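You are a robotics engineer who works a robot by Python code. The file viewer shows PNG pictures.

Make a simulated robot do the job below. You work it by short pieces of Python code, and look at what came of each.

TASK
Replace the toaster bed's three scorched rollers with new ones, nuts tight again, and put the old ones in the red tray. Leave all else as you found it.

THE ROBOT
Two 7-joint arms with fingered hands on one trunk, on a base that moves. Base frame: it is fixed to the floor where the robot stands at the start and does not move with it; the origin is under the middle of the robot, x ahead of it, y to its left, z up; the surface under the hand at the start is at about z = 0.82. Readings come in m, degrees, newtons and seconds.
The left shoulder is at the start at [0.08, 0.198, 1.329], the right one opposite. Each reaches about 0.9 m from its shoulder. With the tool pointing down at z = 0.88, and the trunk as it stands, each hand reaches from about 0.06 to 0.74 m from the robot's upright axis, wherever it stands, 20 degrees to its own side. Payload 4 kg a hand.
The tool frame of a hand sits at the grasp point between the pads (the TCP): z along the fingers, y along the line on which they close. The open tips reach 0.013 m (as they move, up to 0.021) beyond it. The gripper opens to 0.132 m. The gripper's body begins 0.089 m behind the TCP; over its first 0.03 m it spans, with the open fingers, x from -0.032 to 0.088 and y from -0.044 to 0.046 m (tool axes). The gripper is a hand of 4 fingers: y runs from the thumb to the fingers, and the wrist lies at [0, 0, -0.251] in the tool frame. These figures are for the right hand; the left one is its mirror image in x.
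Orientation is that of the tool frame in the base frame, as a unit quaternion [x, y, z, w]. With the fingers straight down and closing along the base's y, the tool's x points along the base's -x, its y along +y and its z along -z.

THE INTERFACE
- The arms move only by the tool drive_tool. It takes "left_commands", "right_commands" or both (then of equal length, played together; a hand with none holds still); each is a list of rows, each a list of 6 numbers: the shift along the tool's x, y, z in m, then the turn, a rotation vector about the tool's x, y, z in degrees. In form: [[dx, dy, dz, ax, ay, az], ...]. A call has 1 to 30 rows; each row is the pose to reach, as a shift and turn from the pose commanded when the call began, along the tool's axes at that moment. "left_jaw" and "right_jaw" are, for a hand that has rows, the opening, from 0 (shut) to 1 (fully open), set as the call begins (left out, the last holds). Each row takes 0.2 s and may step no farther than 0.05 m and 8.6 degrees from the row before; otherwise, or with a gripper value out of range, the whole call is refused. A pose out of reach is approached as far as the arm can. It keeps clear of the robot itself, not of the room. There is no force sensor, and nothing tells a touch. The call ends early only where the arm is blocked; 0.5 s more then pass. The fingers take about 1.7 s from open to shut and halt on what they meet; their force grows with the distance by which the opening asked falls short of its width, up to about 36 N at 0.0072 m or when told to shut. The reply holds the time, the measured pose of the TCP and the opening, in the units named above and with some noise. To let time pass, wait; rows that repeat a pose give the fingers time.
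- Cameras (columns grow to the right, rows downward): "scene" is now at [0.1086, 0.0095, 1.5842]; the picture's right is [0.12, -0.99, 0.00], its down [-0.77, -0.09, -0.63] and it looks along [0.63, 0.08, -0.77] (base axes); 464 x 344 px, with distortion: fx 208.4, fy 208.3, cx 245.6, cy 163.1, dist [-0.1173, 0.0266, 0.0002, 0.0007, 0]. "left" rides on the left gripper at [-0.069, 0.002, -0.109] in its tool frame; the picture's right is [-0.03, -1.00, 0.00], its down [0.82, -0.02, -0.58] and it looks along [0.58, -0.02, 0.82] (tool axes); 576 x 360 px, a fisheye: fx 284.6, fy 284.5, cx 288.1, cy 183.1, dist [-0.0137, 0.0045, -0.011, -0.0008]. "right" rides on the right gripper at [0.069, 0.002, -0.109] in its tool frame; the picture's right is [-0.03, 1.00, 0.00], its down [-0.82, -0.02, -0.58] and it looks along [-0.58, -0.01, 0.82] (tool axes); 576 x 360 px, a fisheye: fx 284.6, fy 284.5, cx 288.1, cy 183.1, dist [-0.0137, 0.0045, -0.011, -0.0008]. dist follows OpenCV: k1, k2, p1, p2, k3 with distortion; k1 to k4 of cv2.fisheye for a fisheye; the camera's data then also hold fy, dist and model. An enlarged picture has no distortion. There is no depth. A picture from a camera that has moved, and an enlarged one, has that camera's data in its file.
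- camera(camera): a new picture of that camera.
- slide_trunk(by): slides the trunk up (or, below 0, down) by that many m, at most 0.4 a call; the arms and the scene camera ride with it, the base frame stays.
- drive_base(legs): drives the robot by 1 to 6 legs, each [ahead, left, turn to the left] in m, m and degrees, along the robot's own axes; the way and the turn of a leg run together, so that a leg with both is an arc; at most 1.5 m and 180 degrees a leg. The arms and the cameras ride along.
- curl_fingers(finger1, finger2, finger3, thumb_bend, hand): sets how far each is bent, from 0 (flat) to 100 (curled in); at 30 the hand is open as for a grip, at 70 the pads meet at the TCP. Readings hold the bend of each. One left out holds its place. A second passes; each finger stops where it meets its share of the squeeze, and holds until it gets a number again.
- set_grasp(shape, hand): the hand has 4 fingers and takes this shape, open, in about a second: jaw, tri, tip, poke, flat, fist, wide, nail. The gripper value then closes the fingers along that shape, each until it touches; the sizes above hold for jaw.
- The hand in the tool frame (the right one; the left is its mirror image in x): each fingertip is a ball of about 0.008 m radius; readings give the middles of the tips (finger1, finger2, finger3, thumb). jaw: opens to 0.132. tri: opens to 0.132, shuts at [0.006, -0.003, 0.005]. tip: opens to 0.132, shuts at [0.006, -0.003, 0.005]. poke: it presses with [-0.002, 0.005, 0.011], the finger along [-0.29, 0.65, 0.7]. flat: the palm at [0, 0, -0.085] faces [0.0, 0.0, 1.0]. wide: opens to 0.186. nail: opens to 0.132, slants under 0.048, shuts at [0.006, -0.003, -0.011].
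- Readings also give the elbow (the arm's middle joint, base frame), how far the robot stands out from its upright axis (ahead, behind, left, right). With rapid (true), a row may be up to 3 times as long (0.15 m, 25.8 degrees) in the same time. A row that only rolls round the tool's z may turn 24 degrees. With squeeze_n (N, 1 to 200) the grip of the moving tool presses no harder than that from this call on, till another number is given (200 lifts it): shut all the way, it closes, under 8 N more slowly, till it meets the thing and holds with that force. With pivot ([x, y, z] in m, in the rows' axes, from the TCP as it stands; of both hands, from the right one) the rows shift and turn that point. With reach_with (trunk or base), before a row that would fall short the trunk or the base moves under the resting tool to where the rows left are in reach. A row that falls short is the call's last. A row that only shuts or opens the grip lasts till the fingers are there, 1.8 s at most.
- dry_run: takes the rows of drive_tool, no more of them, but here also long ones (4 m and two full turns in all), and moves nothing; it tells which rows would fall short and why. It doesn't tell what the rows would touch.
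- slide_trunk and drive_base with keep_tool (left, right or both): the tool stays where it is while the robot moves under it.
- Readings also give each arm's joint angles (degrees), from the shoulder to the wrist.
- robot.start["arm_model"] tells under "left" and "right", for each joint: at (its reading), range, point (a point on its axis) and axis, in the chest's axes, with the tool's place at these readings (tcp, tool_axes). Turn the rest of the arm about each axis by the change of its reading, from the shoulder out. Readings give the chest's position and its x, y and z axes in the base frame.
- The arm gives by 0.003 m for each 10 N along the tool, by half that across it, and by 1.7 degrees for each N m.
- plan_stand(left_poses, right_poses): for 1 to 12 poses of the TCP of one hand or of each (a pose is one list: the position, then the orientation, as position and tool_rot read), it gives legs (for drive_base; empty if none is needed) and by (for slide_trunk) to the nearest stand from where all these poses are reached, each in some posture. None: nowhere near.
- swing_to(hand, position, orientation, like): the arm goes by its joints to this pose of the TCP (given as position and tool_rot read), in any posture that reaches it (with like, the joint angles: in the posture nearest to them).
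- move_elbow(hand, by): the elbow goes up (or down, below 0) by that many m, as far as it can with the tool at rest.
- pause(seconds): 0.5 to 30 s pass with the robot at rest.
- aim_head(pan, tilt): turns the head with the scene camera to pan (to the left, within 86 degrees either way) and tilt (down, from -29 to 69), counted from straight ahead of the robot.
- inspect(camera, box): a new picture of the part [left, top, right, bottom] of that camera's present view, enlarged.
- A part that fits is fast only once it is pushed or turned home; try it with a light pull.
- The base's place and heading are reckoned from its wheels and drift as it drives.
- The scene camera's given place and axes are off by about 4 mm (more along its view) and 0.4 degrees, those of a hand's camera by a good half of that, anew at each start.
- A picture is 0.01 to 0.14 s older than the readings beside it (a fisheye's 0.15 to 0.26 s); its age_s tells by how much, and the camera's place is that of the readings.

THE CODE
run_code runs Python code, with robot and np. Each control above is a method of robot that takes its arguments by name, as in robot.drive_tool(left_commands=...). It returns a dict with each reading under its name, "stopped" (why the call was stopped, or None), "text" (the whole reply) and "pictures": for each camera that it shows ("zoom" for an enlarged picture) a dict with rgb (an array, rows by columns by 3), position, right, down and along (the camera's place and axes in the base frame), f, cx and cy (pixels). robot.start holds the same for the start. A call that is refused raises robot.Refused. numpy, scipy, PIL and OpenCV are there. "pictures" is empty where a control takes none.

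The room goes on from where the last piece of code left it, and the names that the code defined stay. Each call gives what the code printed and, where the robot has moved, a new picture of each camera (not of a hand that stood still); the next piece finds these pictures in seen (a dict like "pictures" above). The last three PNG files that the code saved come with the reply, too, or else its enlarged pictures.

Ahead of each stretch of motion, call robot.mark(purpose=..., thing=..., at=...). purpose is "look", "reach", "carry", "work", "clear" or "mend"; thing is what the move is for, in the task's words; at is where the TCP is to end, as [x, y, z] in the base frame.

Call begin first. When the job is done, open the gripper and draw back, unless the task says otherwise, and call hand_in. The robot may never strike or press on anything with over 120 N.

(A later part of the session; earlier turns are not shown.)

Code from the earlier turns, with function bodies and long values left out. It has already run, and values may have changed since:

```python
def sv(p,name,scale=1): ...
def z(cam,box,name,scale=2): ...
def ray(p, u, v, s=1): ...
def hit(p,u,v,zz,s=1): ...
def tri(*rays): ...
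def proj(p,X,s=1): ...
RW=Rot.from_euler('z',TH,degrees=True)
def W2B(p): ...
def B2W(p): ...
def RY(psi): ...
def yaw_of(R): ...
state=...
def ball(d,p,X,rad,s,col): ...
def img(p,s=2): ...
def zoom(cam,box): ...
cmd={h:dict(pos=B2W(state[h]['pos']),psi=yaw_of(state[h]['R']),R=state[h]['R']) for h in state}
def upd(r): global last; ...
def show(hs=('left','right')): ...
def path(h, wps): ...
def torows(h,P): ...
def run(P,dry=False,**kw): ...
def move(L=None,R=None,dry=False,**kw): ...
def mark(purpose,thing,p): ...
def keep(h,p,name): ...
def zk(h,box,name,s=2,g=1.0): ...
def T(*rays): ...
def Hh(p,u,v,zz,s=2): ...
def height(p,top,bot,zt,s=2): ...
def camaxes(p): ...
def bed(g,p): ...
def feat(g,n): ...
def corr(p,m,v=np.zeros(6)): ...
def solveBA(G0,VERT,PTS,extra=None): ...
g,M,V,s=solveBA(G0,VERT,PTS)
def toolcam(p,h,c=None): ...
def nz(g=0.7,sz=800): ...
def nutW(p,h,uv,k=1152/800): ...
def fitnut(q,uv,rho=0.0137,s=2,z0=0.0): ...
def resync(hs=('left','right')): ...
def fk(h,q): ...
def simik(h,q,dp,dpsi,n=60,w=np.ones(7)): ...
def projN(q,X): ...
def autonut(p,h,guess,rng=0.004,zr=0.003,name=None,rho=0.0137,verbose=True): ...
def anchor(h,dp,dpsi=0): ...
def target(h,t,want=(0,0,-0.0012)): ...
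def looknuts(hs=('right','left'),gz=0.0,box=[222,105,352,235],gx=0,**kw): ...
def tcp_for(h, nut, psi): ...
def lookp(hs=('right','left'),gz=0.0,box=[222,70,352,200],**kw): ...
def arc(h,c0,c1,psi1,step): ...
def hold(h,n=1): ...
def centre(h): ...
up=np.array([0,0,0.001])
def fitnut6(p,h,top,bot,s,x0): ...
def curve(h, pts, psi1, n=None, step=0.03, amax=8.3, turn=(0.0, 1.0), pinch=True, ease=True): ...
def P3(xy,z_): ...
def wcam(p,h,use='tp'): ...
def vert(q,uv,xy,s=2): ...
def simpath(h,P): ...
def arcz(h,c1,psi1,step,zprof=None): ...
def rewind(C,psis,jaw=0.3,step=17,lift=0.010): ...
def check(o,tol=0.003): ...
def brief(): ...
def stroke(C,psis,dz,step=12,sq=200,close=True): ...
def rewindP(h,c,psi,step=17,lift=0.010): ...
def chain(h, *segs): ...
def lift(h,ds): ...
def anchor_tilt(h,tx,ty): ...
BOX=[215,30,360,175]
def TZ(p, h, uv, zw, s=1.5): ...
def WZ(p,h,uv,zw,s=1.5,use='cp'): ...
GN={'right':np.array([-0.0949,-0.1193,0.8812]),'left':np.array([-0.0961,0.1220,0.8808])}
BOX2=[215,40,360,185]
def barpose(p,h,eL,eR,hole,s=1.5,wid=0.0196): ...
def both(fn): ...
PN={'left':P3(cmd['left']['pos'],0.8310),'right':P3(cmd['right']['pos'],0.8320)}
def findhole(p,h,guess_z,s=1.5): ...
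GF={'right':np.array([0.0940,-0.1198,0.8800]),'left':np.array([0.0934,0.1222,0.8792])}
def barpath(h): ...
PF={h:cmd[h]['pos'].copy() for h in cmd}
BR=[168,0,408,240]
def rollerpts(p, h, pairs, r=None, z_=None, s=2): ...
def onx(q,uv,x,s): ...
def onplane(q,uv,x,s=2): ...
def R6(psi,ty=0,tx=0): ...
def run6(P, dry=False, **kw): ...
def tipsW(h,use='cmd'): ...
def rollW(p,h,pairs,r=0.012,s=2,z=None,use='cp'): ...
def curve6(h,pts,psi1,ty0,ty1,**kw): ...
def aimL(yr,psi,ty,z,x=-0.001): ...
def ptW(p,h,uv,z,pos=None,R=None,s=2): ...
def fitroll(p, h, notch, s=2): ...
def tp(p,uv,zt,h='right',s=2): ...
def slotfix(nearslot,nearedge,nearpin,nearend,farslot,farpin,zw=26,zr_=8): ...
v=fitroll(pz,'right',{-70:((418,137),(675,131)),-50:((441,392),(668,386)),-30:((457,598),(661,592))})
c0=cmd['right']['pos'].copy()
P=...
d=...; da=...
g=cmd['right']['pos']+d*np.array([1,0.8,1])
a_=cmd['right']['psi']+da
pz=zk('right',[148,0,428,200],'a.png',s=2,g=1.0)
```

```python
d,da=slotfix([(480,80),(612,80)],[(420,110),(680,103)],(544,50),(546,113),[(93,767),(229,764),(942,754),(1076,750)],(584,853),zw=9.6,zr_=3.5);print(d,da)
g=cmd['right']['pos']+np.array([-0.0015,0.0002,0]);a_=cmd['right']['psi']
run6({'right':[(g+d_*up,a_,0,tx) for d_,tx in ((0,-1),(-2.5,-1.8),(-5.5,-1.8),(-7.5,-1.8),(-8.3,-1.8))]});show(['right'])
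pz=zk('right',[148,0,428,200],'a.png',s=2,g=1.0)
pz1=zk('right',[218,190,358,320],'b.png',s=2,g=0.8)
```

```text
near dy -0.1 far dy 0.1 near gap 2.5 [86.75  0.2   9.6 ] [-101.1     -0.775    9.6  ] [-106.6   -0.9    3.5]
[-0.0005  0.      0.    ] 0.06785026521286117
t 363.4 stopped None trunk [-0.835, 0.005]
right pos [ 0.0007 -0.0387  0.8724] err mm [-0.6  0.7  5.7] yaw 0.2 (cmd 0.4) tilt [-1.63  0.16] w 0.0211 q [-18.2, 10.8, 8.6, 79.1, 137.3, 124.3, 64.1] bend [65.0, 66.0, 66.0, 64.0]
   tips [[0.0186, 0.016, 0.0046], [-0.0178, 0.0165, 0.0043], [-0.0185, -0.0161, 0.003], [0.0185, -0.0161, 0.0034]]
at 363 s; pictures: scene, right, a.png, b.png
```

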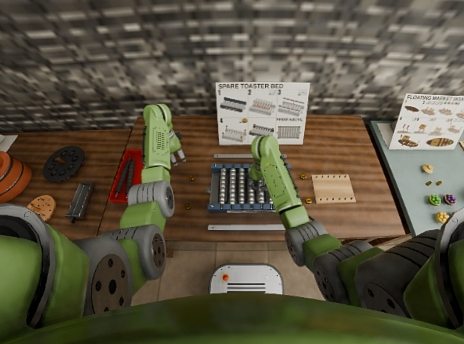

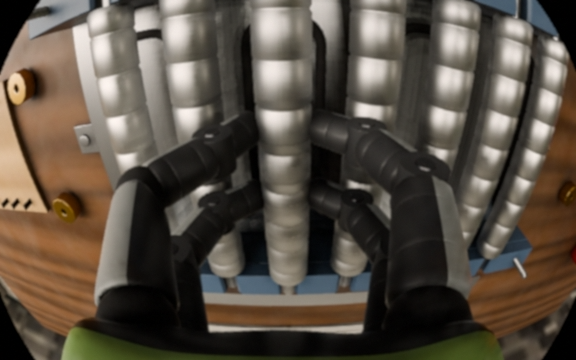

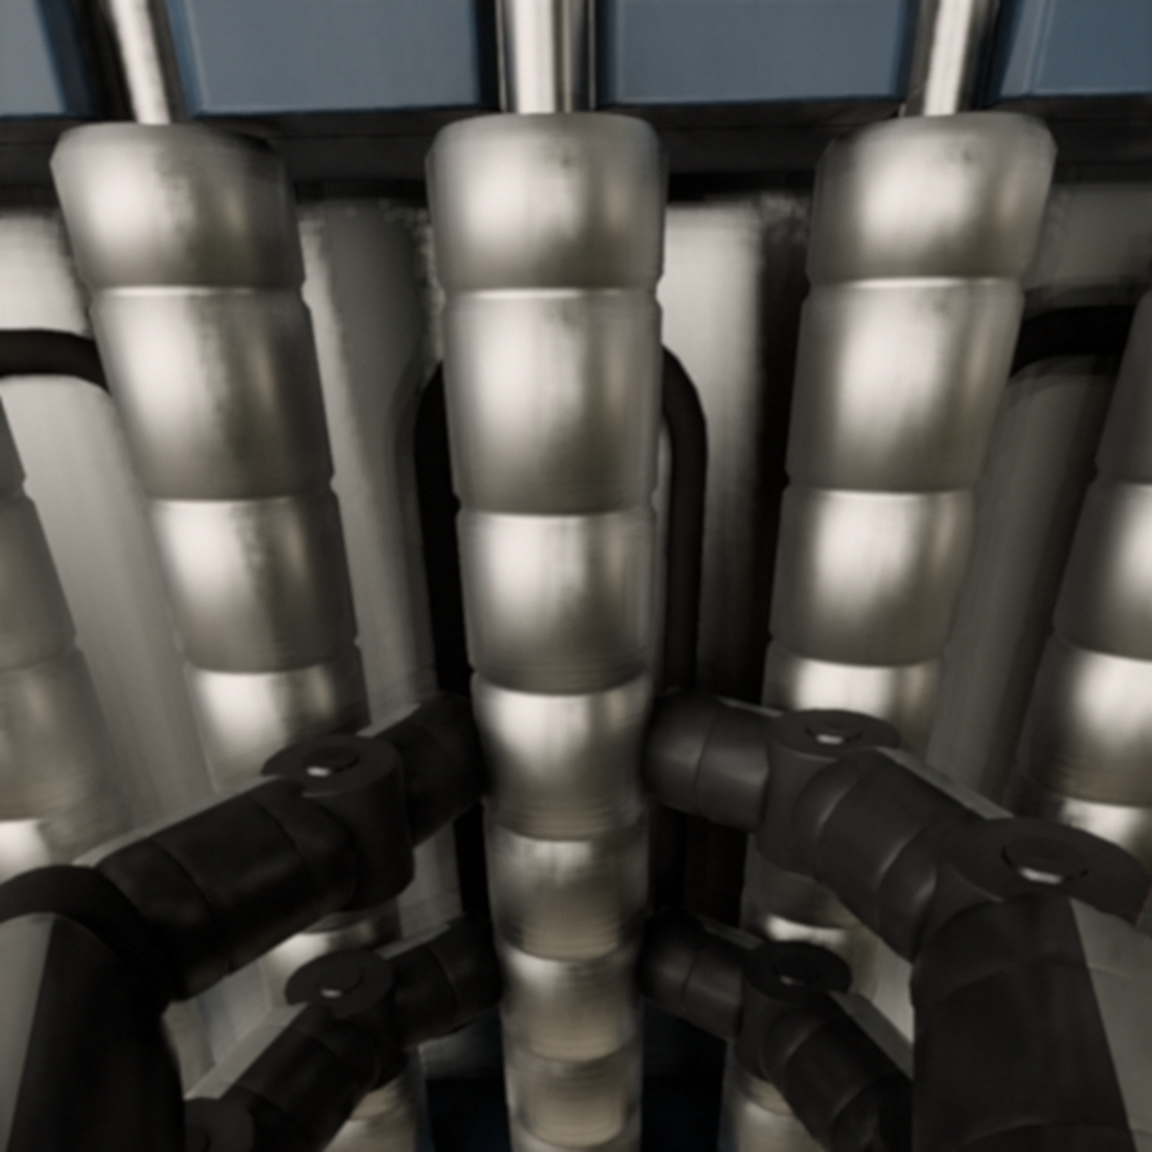

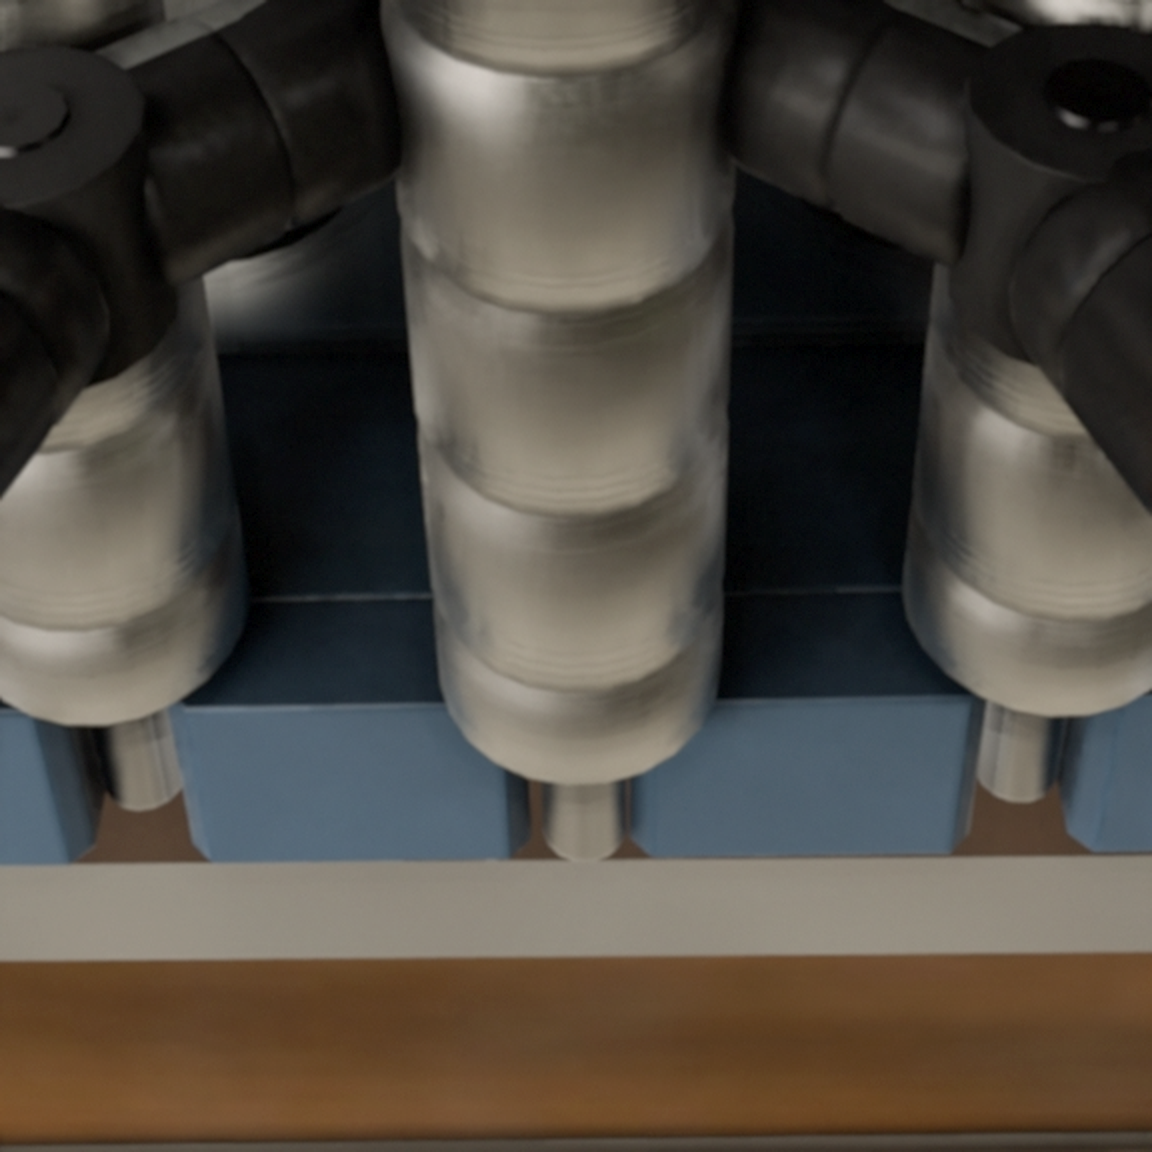

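```python
mark('clear','new roller',[0.001,-0.039,0.886])
g=cmd['right']['pos'].copy();a_=cmd['right']['psi']
run6({'right':[(g+3.5*up,a_,0,-1.8)]},right_jaw=0.195);show(['right'])
pz1=zk('right',[218,190,358,320],'a.png',s=2,g=0.8)
run6({'right':[(g+d_*up,a_,0,tx) for d_,tx in ((6,-1.5),(11,-1),(19,0))]});show(['right'])
pz=zk('right',[148,0,428,200],'b.png',s=2,g=1.0)
pz1=zk('right',[218,190,358,320],'c.png',s=2,g=0.8)
```

```text
t 364.0 stopped None trunk [-0.835, 0.005]
right pos [ 0.0011 -0.0382  0.8724] err mm [-0.2  1.2  2.2] yaw 0.2 (cmd 0.4) tilt [-1.63  0.16] w 0.024 q [-18.2, 10.6, 8.8, 79.4, 137.0, 124.7, 63.9] bend [63.0, 64.0, 64.0, 63.0]
   tips [[0.0173, 0.0191, 0.0048], [-0.0184, 0.0187, 0.0047], [-0.0176, -0.0185, 0.0043], [0.0185, -0.0185, 0.0041]]
t 365.3 stopped None trunk [-0.835, 0.005]
right pos [-0.0012 -0.0408  0.8882] err mm [-2.5 -1.4  2.5] yaw 0.5 (cmd 0.4) tilt [-0.35  0.07] w 0.0243 q [-18.3, 8.8, 10.7, 82.2, 134.8, 127.4, 62.2] bend [63.0, 63.0, 63.0, 63.0]
   tips [[0.0182, 0.0195, 0.0052], [-0.0176, 0.0203, 0.0055], [-0.0178, -0.02, 0.0045], [0.0185, -0.0207, 0.0047]]
at 365 s; pictures: scene, right, a.png, b.png, c.png
```

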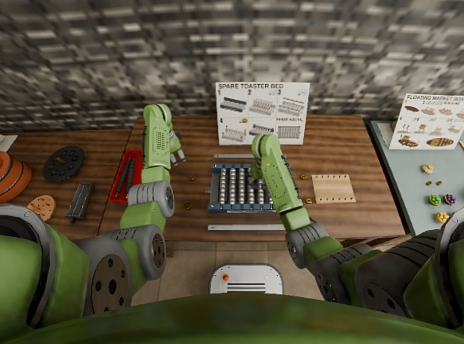

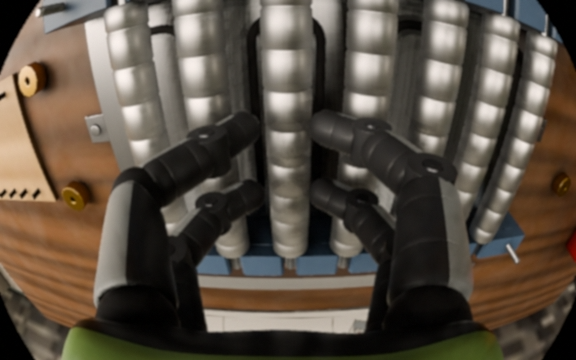

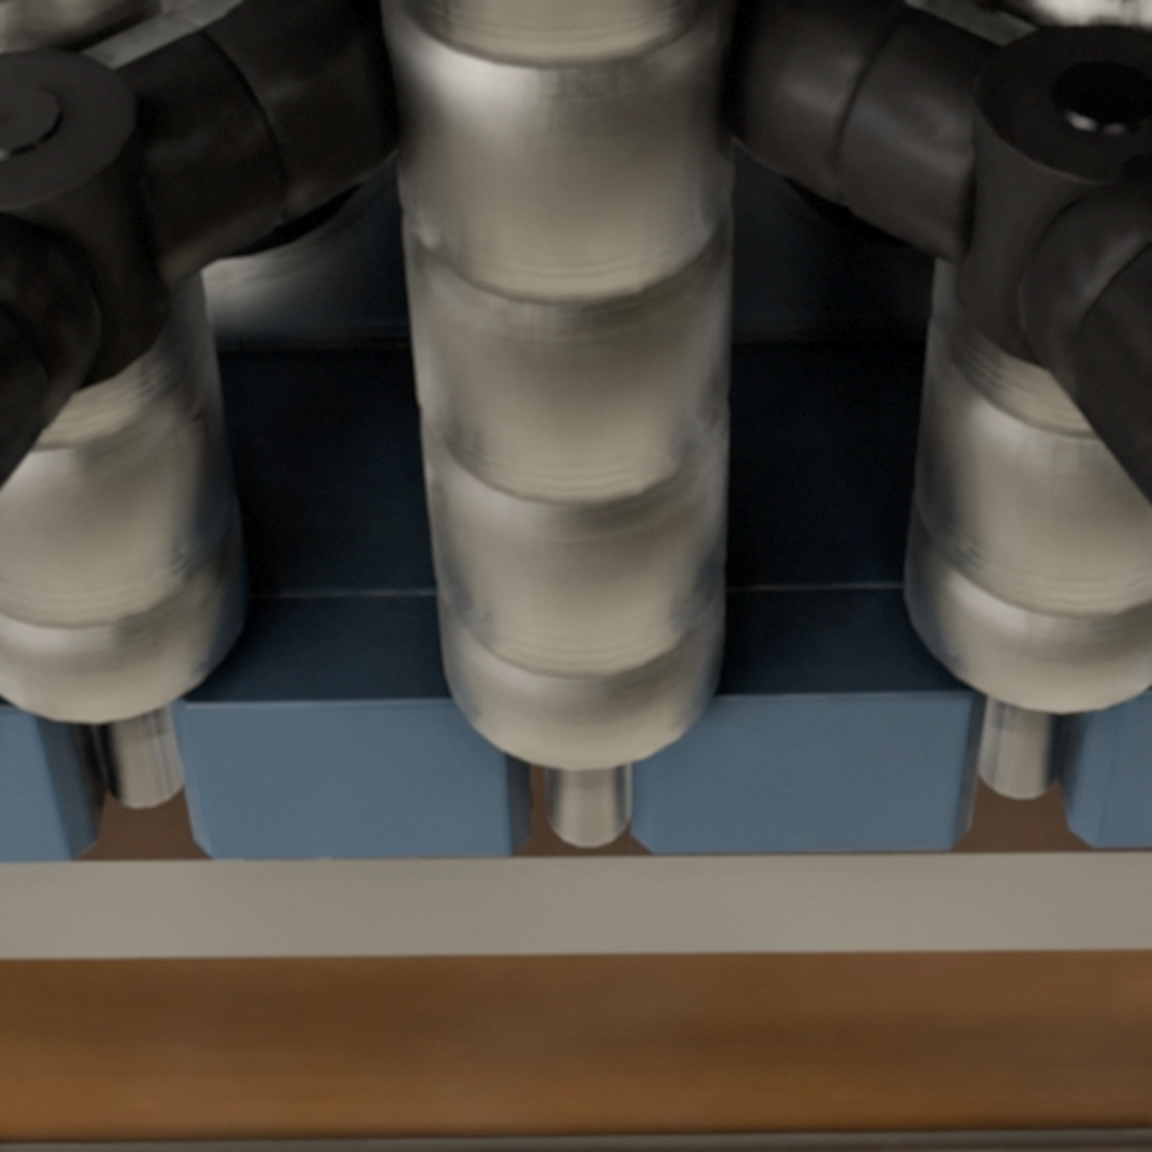

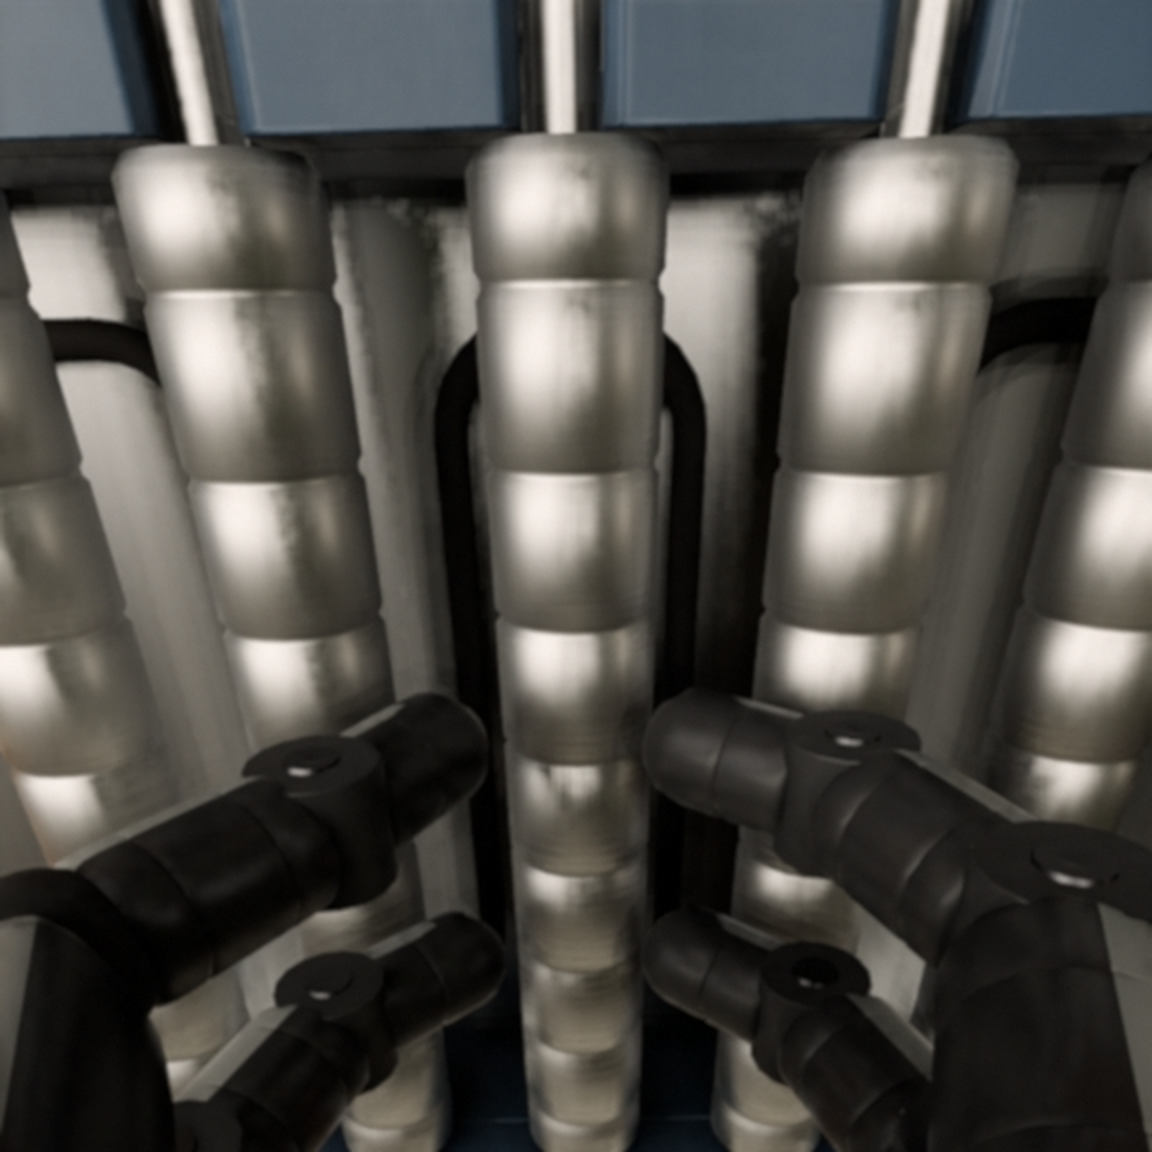

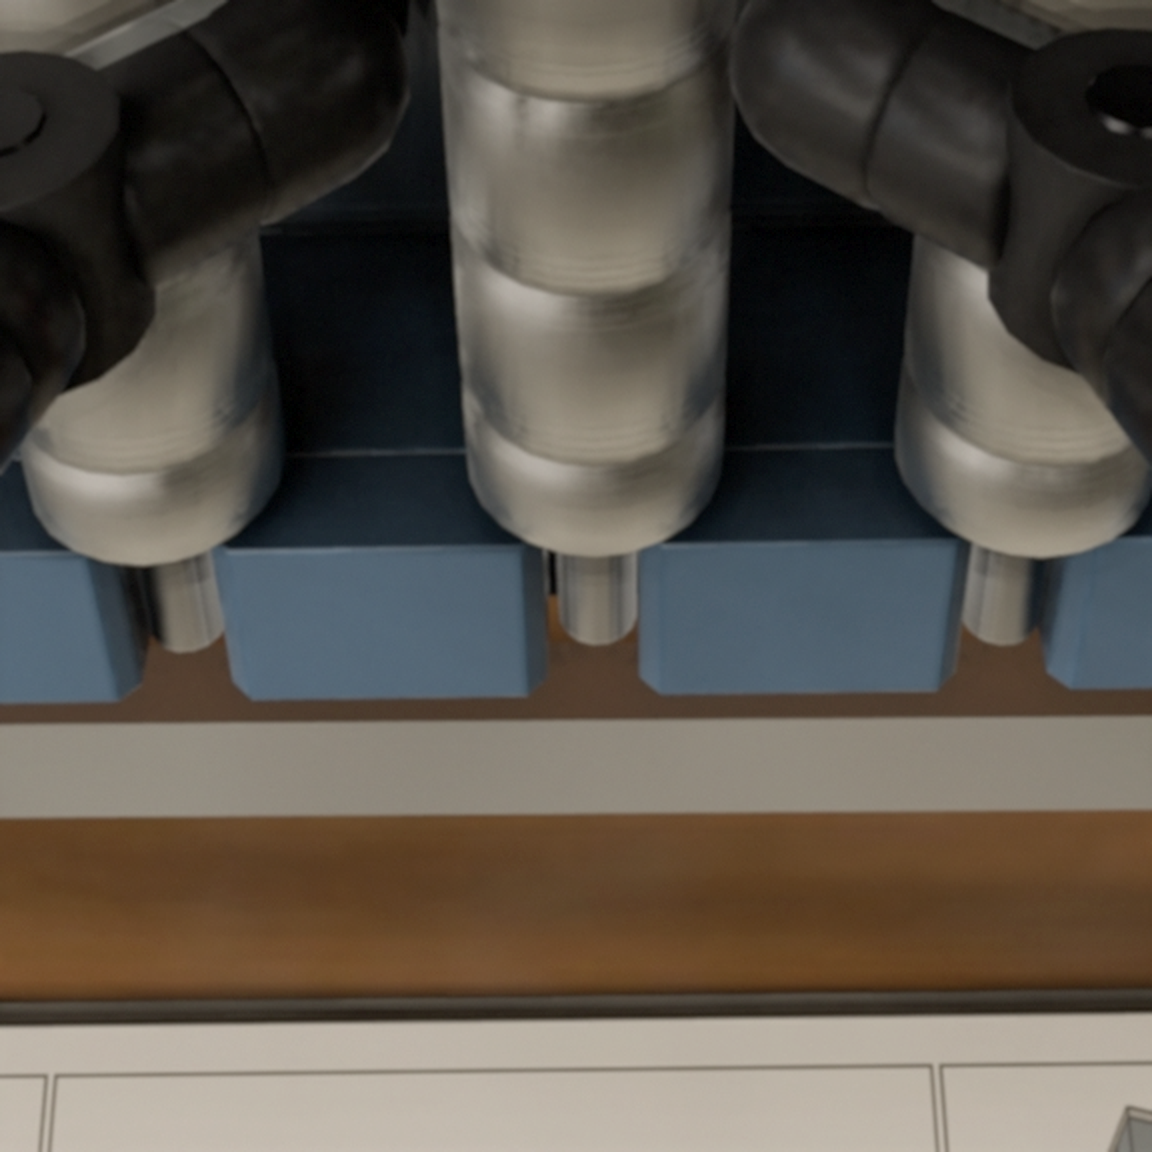

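```python
print(BOX,BOX2,PF,PN,GF,GN)
sc=zk('scene',[190,140,320,240],'a.png',s=2)
q=corr(sc,M['S'])
HV={'right':np.array([0.170,-0.1195,0.940]),'left':np.array([0.172,0.1215,0.940])}
P={'right':curve('right',[[0.005,-0.042,0.925],[0.12,-0.11,0.94],HV['right']],90,pinch=False,n=13,turn=(0.1,1)),
   'left':curve('left',[[0.15,0.22,0.94],HV['left']],90,pinch=False,n=13)}
run(P,dry=True)
for h in P: print(h,simpath(h,P[h])[-1].round(0))
```

```text
[215, 30, 360, 175] [215, 40, 360, 185] {'left': array([0.17  , 0.1222, 0.8325]), 'right': array([ 0.17  , -0.1198,  0.8325])} {'left': array([-0.17 ,  0.122,  0.831]), 'right': array([-0.17  , -0.1193,  0.832 ])} {'right': array([ 0.094 , -0.1198,  0.88  ]), 'left': array([0.0934, 0.1222, 0.8792])} {'right': array([-0.0949, -0.1193,  0.8812]), 'left': array([-0.0961,  0.122 ,  0.8808])}
every row is in reach
left fingertips at the last pose, as now bent (base frame): [[0.925, 0.293, 0.935], [0.917, 0.258, 0.935], [0.968, 0.247, 0.935], [0.976, 0.283, 0.935]]
right fingertips at the last pose, as now bent (base frame): [[0.865, 0.022, 0.936], [0.873, 0.058, 0.936], [0.912, 0.049, 0.936], [0.904, 0.013, 0.936]]
right [ -5.  43.   6.  42. 143. 112. -32.]
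left [-10.  44.  11.  33. 146. 107. -24.]
at 365 s; pictures: scene, a.png
```

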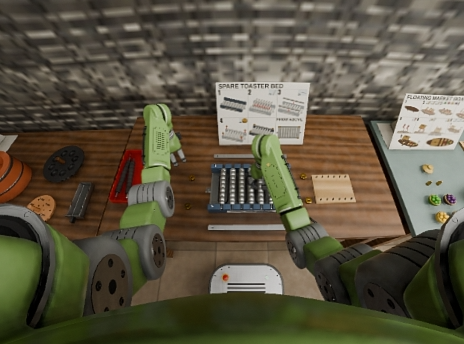

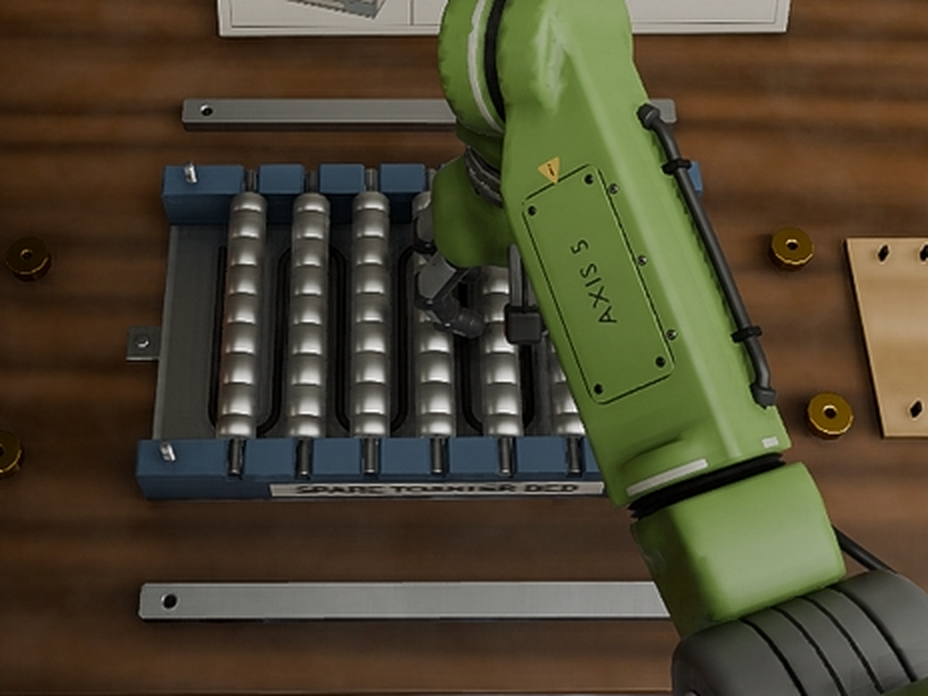

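```python
mark('reach','far clamp bar',[0.170,-0.1195,0.8325])
run(P,left_jaw=0.27,right_jaw=0.27);show()
r=robot.slide_trunk(by=-0.08);upd(r)
for h in cmd: cmd[h]['pos']=cmd[h]['pos']-80*up
show()
pr_=zk('right',BOX,'a.png',s=1.5);pl_=zk('left',BOX,'b.png',s=1.5)
```

```text
t 369.1 stopped None trunk [-0.835, 0.005]
left pos [0.1729 0.1217 0.9392] err mm [ 0.9  0.2 -0.8] yaw 90.0 (cmd 90.0) tilt [-0.25  0.05] w 0.036 q [-9.8, 43.7, 11.1, 33.6, 145.9, 107.2, -23.9] bend [59.0, 59.0, 59.0, 59.0]
   tips [[-0.0182, 0.0256, 0.0046], [0.0179, 0.0265, 0.0054], [0.0186, -0.0264, 0.0051], [-0.0189, -0.0259, 0.0051]]
right pos [ 0.1688 -0.1202  0.9397] err mm [-1.2 -0.7 -0.3] yaw 89.8 (cmd 90.0) tilt [-0.04  0.32] w 0.0347 q [-5.4, 41.5, 7.4, 43.6, 143.3, 112.7, -31.7] bend [59.0, 59.0, 59.0, 60.0]
   tips [[0.0181, 0.0258, 0.005], [-0.018, 0.0259, 0.0047], [-0.0182, -0.0257, 0.0051], [0.0184, -0.0242, 0.0054]]
t 370.6 stopped None trunk [-0.755, 0.085]
left pos [0.1727 0.1209 0.8591] err mm [ 0.7 -0.6 -0.9] yaw 90.0 (cmd 90.0) tilt [-0.25  0.05] w 0.036 q [-9.8, 43.9, 10.9, 33.3, 146.1, 106.8, -23.7] bend [59.0, 59.0, 59.0, 59.0]
   tips [[-0.0182, 0.0256, 0.0046], [0.0179, 0.0265, 0.0054], [0.0186, -0.0264, 0.0051], [-0.0189, -0.0259, 0.0051]]
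right pos [ 0.1685 -0.1211  0.8612] err mm [-1.5 -1.6  1.2] yaw 89.8 (cmd 90.0) tilt [-0.2  0.3] w 0.0347 q [-5.3, 43.5, 3.4, 45.5, 143.2, 112.9, -31.9] bend [59.0, 59.0, 59.0, 60.0]
   tips [[0.0181, 0.0258, 0.005], [-0.018, 0.0259, 0.0047], [-0.0182, -0.0257, 0.0051], [0.0184, -0.0242, 0.0054]]
at 371 s; pictures: scene, right, left, a.png, b.png
```

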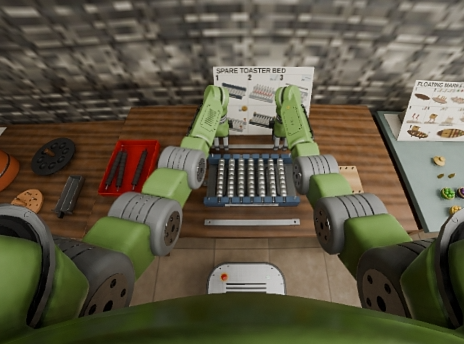

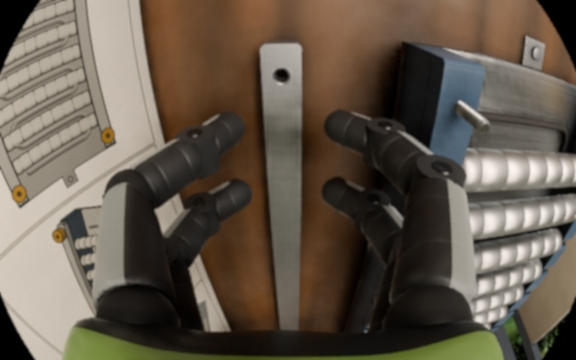

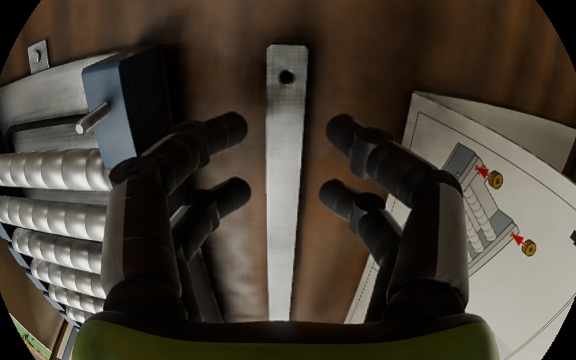

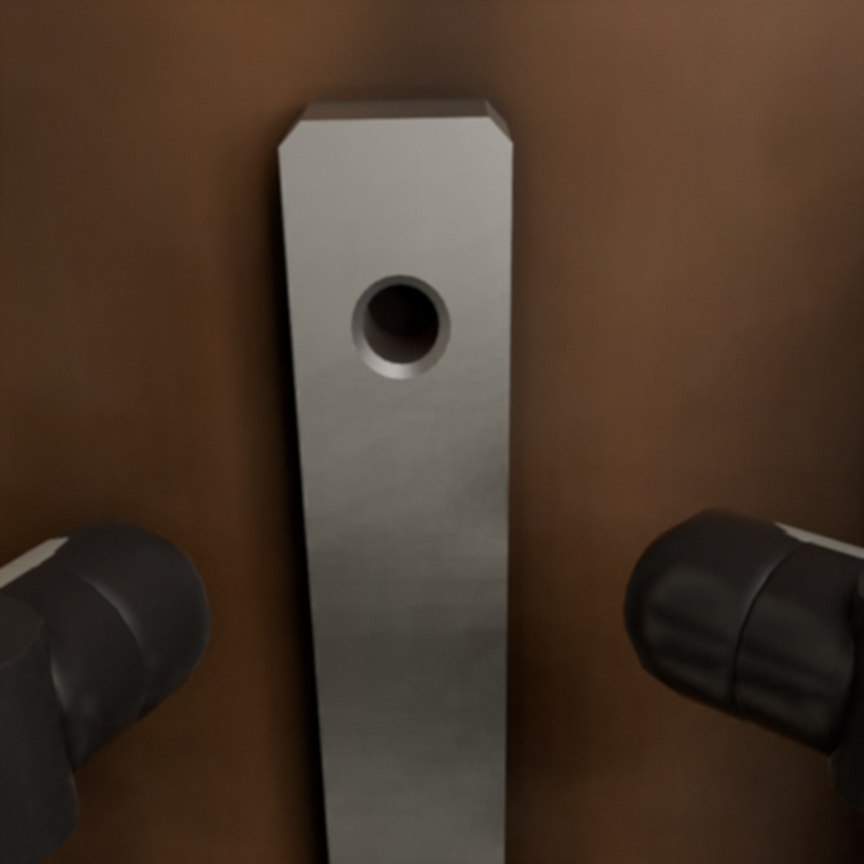

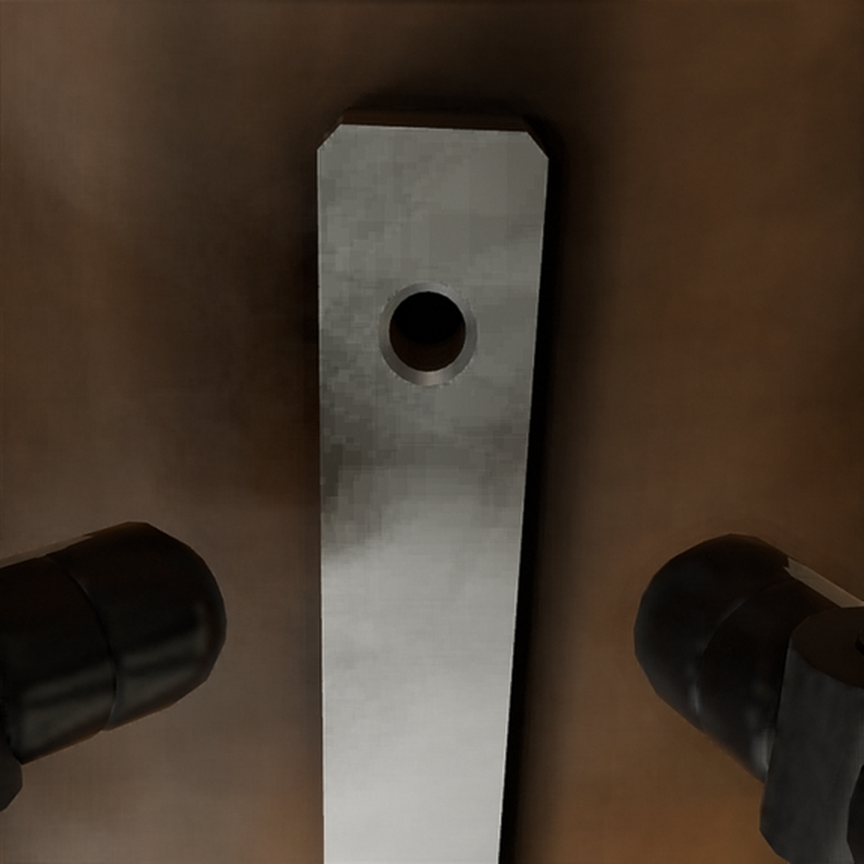

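```python
XR=barpose(pr_,'right',(290,327),(511,325),(401,327));XL=barpose(pl_,'left',(319,331),(536,336),(428,334))
G={}
for h,X in (('right',XR),('left',XL)):
    d=(RW.inv()*cmd[h]['R']).apply([X[0]-(0.0375 if h=='right' else -0.0375),X[1],0]);G[h]=cmd[h]['pos']+d;G[h][2]=cmd[h]['pos'][2]-X[2]+0.0012;print(h,G[h])
for h in G: G[h][2]=0.8328
run({h:[(G[h]+d_*up,90) for d_ in (17,7,2,0)] for h in G});show()
pr_=zk('right',BOX2,'a.png',s=1.5);pl_=zk('left',BOX2,'b.png',s=1.5)
```

```text
right bar hole in tool mm [36.3 -1.1 28. ]
left bar hole in tool mm [-36.4   0.2  27.9]
right [ 0.1711 -0.1183  0.8332]
left [0.1718 0.1204 0.8333]
t 371.7 stopped None trunk [-0.755, 0.085]
left pos [0.1732 0.1196 0.8344] err mm [ 1.4 -0.8  1.6] yaw 90.0 (cmd 90.0) tilt [-0.07 -0.09] w 0.0359 q [-9.9, 48.7, 4.3, 29.2, 149.9, 98.6, -19.8] bend [60.0, 59.0, 60.0, 59.0]
   tips [[-0.0185, 0.0247, 0.0049], [0.0179, 0.0265, 0.0054], [0.0174, -0.025, 0.0049], [-0.0189, -0.0259, 0.0051]]
right pos [ 0.1688 -0.1197  0.835 ] err mm [-2.3 -1.4  2.2] yaw 89.8 (cmd 90.0) tilt [-0.11  0.23] w 0.035 q [-5.5, 47.1, -1.0, 40.4, 147.4, 104.4, -27.6] bend [59.0, 59.0, 59.0, 60.0]
   tips [[0.0181, 0.0258, 0.005], [-0.018, 0.0259, 0.0047], [-0.0182, -0.0257, 0.0051], [0.0184, -0.0242, 0.0054]]
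at 372 s; pictures: scene, right, left, a.png, b.png
```

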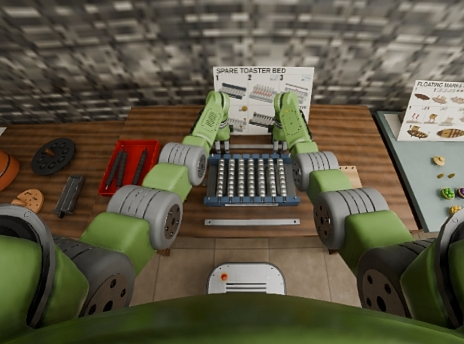

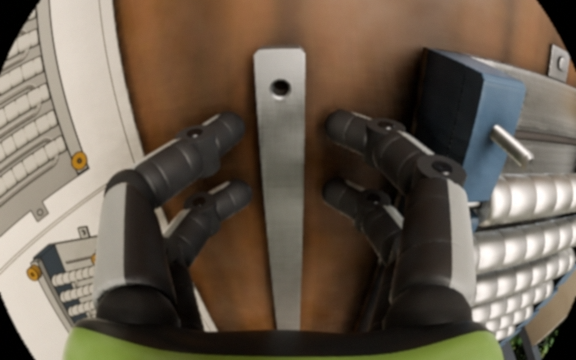

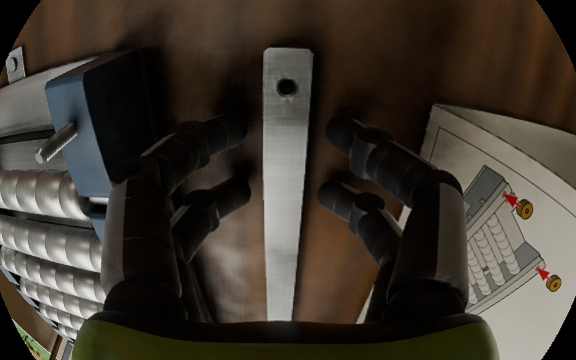

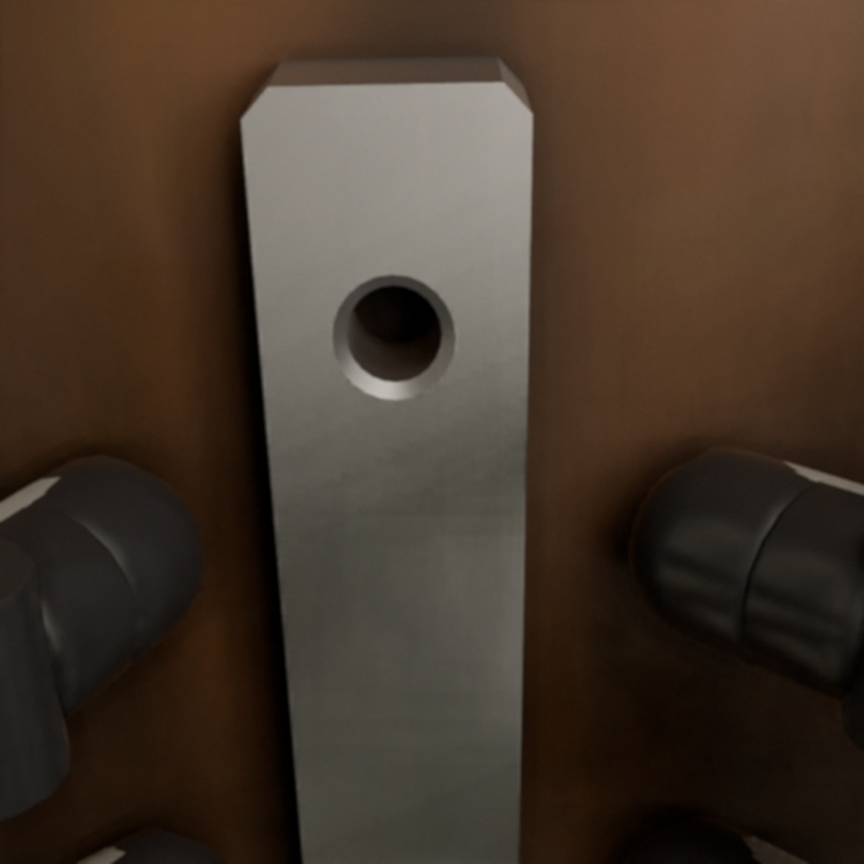

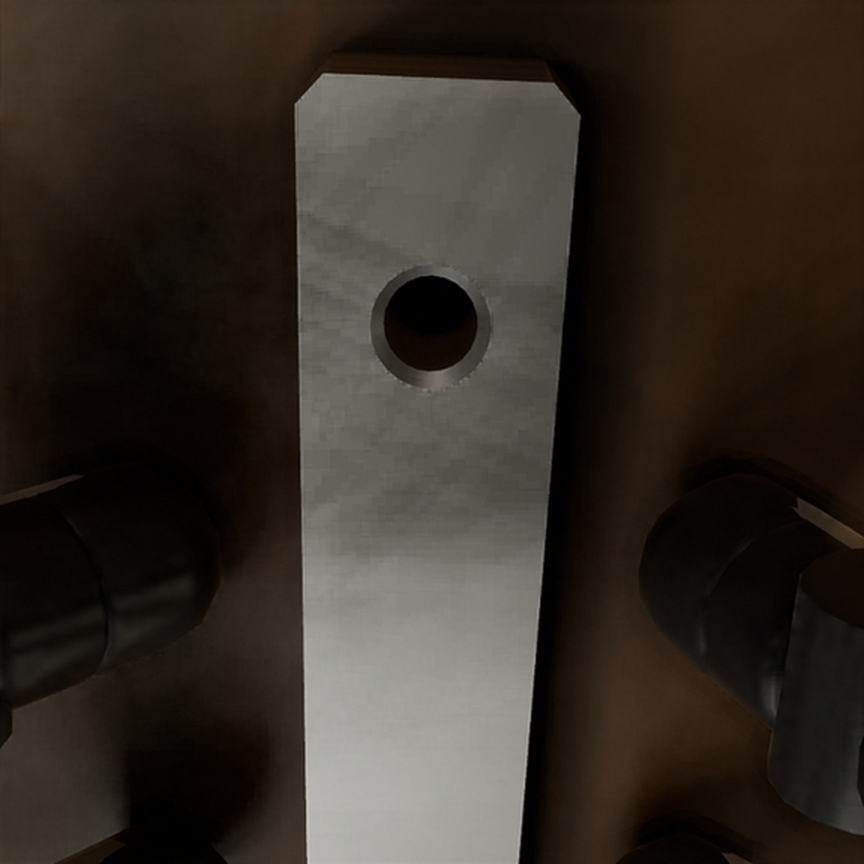

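```python
XR=barpose(pr_,'right',(259,339),(529,335),(394,337));XL=barpose(pl_,'left',(299,324),(564,330),(431,327))
G['right']=cmd['right']['pos']+np.array([0.0008,0,-0.0008]);G['left']=cmd['left']['pos']+np.array([0,0,-0.0005])
run({h:[(G[h],90)] for h in G},left_jaw=0,right_jaw=0,squeeze_n=30);show()
mark('carry','far clamp bar',[0.094,-0.1195,0.881])
run({h:lift(h,(2,5)) for h in G})
pr_=zk('right',BOX2,'a.png',s=1.5);pl_=zk('left',BOX2,'b.png',s=1.5);show()
```

```text
right bar hole in tool mm [37.1 -1.   2.6]
left bar hole in tool mm [-38.4  -0.1   3. ]
t 372.4 stopped None trunk [-0.755, 0.085]
left pos [0.1735 0.1199 0.8344] err mm [ 1.7 -0.5  2.1] yaw 90.0 (cmd 90.0) tilt [-0.07 -0.09] w 0.0243 q [-9.9, 48.7, 4.3, 29.3, 149.9, 98.5, -19.9] bend [63.0, 62.0, 63.0, 63.0]
   tips [[-0.0179, 0.0198, 0.0049], [0.0179, 0.0201, 0.0048], [0.0183, -0.0203, 0.005], [-0.0187, -0.0184, 0.0052]]
right pos [ 0.1708 -0.1203  0.8347] err mm [-1.1 -2.   2.7] yaw 89.8 (cmd 90.0) tilt [0.07 0.09] w 0.0224 q [-5.5, 47.6, -1.3, 39.8, 147.6, 103.8, -27.3] bend [63.0, 63.0, 63.0, 64.0]
   tips [[0.0176, 0.0203, 0.0053], [-0.018, 0.0186, 0.0045], [-0.0185, -0.0192, 0.0058], [0.0191, -0.0189, 0.0059]]
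t 373.9 stopped None trunk [-0.755, 0.085]
left pos [0.1722 0.1195 0.8368] err mm [ 0.4 -0.8 -0.5] yaw 90.1 (cmd 90.0) tilt [-0.16 -0.02] w 0.0152 q [-10.0, 46.7, 6.3, 30.8, 148.8, 100.8, -20.8] bend [66.0, 65.0, 68.0, 66.0]
   tips [[-0.0185, 0.0163, 0.0044], [0.0179, 0.0161, 0.0056], [0.0179, -0.0135, 0.004], [-0.0193, -0.013, 0.0039]]
right pos [ 0.1692 -0.1205  0.8372] err mm [-2.7 -2.3  0.2] yaw 90.0 (cmd 90.0) tilt [-0.11  0.23] w 0.0159 q [-5.5, 46.6, -0.3, 41.0, 146.8, 105.6, -28.3] bend [66.0, 66.0, 67.0, 66.0]
   tips [[0.0185, 0.0162, 0.0044], [-0.0177, 0.0156, 0.0044], [-0.0174, -0.0126, 0.0041], [0.0183, -0.0134, 0.0042]]
at 374 s; pictures: scene, right, left, a.png, b.png
```

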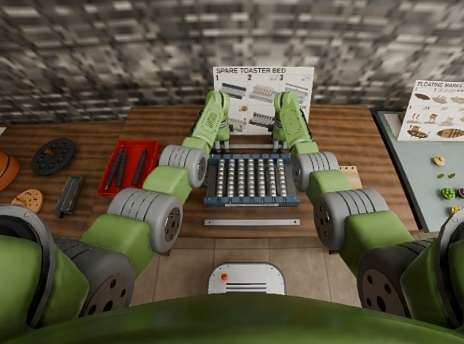

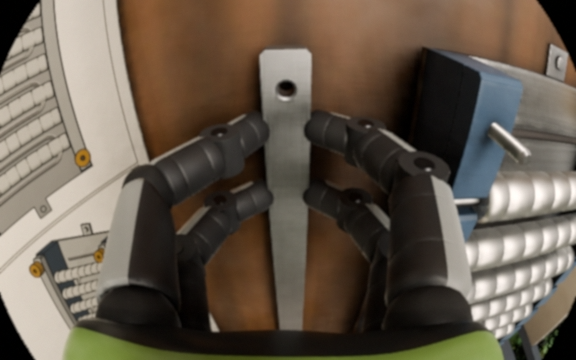

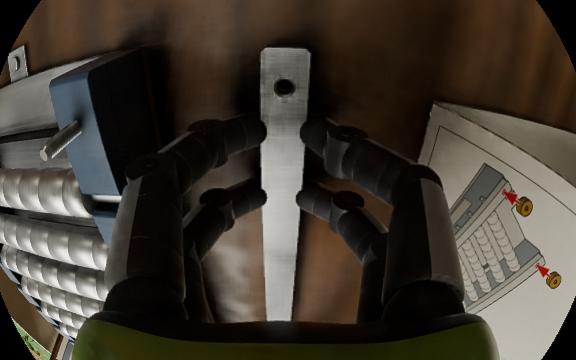

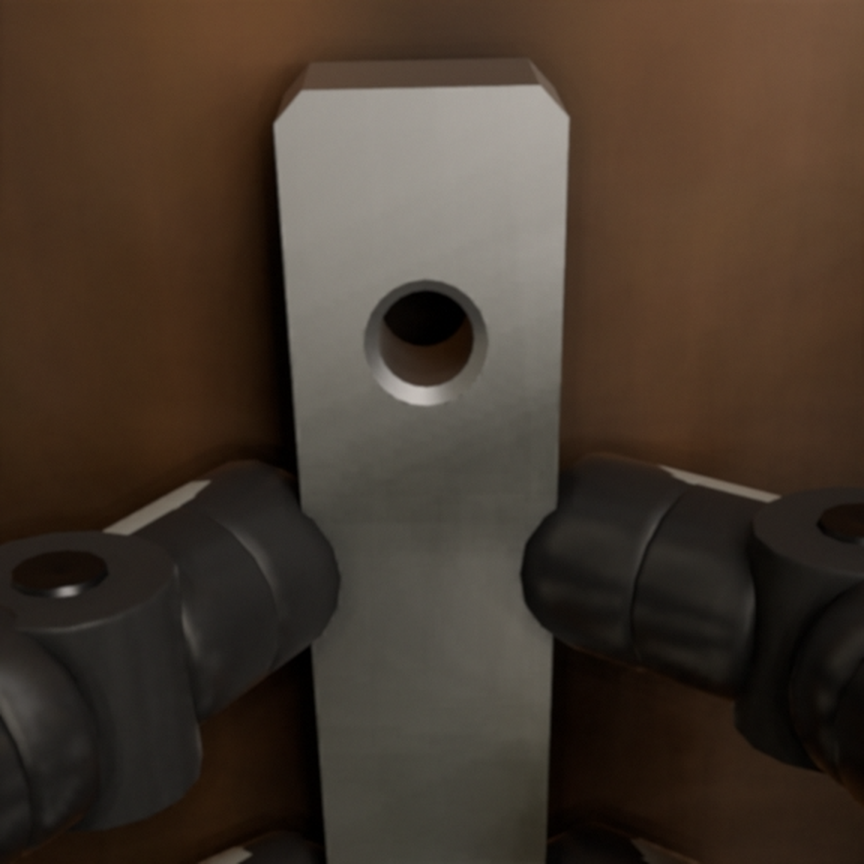

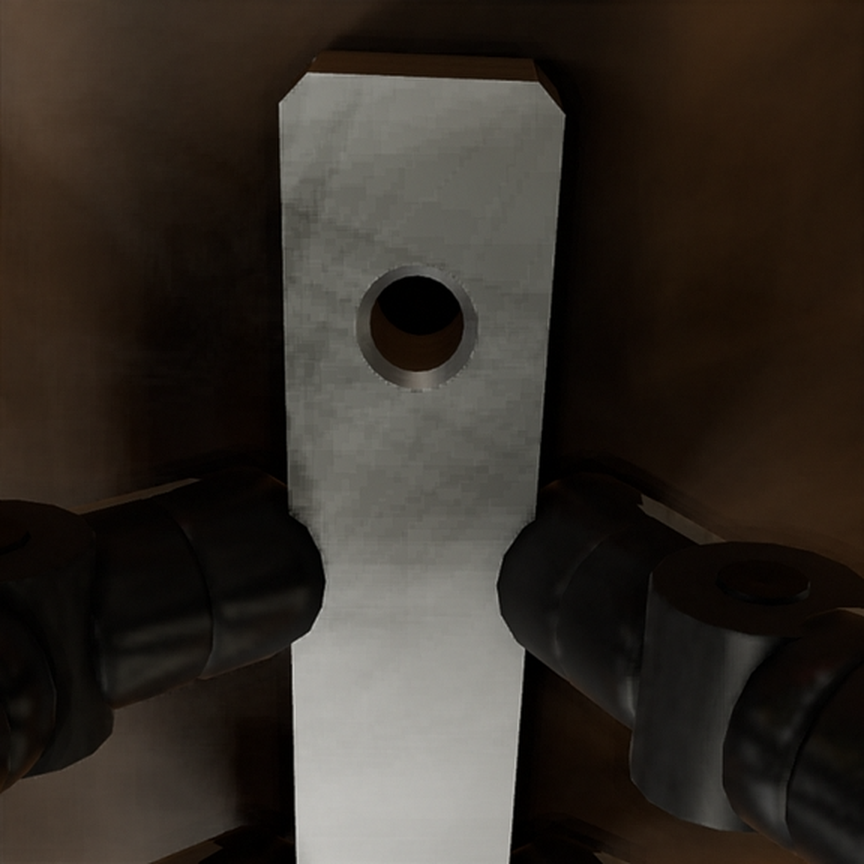

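```python
r=robot.slide_trunk(by=0.075);upd(r)
for h in cmd: cmd[h]['pos']=cmd[h]['pos']+75*up
show()
if min(state[h]['w'] for h in cmd)<0.01: raise RuntimeError('lost')
T_={'right':np.array([0.0952,cmd['right']['pos'][1]-0.0003,0.9075]),'left':np.array([0.0940,cmd['left']['pos'][1]-0.0003,0.9075])}
run({h:curve(h,[[0.12,T_[h][1],0.914],T_[h]],None,n=6,pinch=False) for h in T_});show()
pr_=zk('right',BOX2,'a.png',s=1.5);pl_=zk('left',BOX2,'b.png',s=1.5,g=0.7)
```

```text
t 375.4 stopped None trunk [-0.83, 0.01]
left pos [0.1715 0.1203 0.9111] err mm [-0.3 -0.  -1.2] yaw 90.1 (cmd 90.0) tilt [-0.16 -0.02] w 0.0152 q [-10.0, 46.6, 6.1, 31.7, 148.5, 101.6, -21.1] bend [66.0, 65.0, 68.0, 66.0]
   tips [[-0.0185, 0.0163, 0.0044], [0.0179, 0.0161, 0.0056], [0.0179, -0.0135, 0.004], [-0.0193, -0.013, 0.0039]]
right pos [ 0.1711 -0.1202  0.9118] err mm [-0.8 -1.9 -0.2] yaw 90.0 (cmd 90.0) tilt [-0.18  0.14] w 0.016 q [-5.4, 46.1, 0.3, 41.3, 146.5, 106.3, -28.6] bend [66.0, 66.0, 67.0, 66.0]
   tips [[0.0185, 0.0162, 0.0044], [-0.018, 0.0159, 0.0044], [-0.0174, -0.0126, 0.0041], [0.0183, -0.0134, 0.0042]]
t 377.1 stopped None trunk [-0.83, 0.01]
left pos [0.0928 0.1194 0.9102] err mm [-1.2 -0.6  2.7] yaw 90.1 (cmd 90.0) tilt [-0.16 -0.02] w 0.0152 q [-11.6, 18.3, 24.5, 54.1, 139.4, 119.4, -28.5] bend [66.0, 66.0, 68.0, 66.0]
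   tips [[-0.0185, 0.0163, 0.0044], [0.0179, 0.0161, 0.0056], [0.0179, -0.0135, 0.004], [-0.0193, -0.013, 0.0039]]
right pos [ 0.0944 -0.1204  0.9078] err mm [-0.8 -1.9  0.3] yaw 90.1 (cmd 90.0) tilt [-0.11  0.23] w 0.016 q [-6.2, 22.0, 12.8, 64.7, 137.3, 123.6, -37.2] bend [66.0, 66.0, 67.0, 66.0]
   tips [[0.0186, 0.0162, 0.0048], [-0.018, 0.0159, 0.0044], [-0.0174, -0.0126, 0.0041], [0.0183, -0.0134, 0.0042]]
at 377 s; pictures: scene, right, left, a.png, b.png
```

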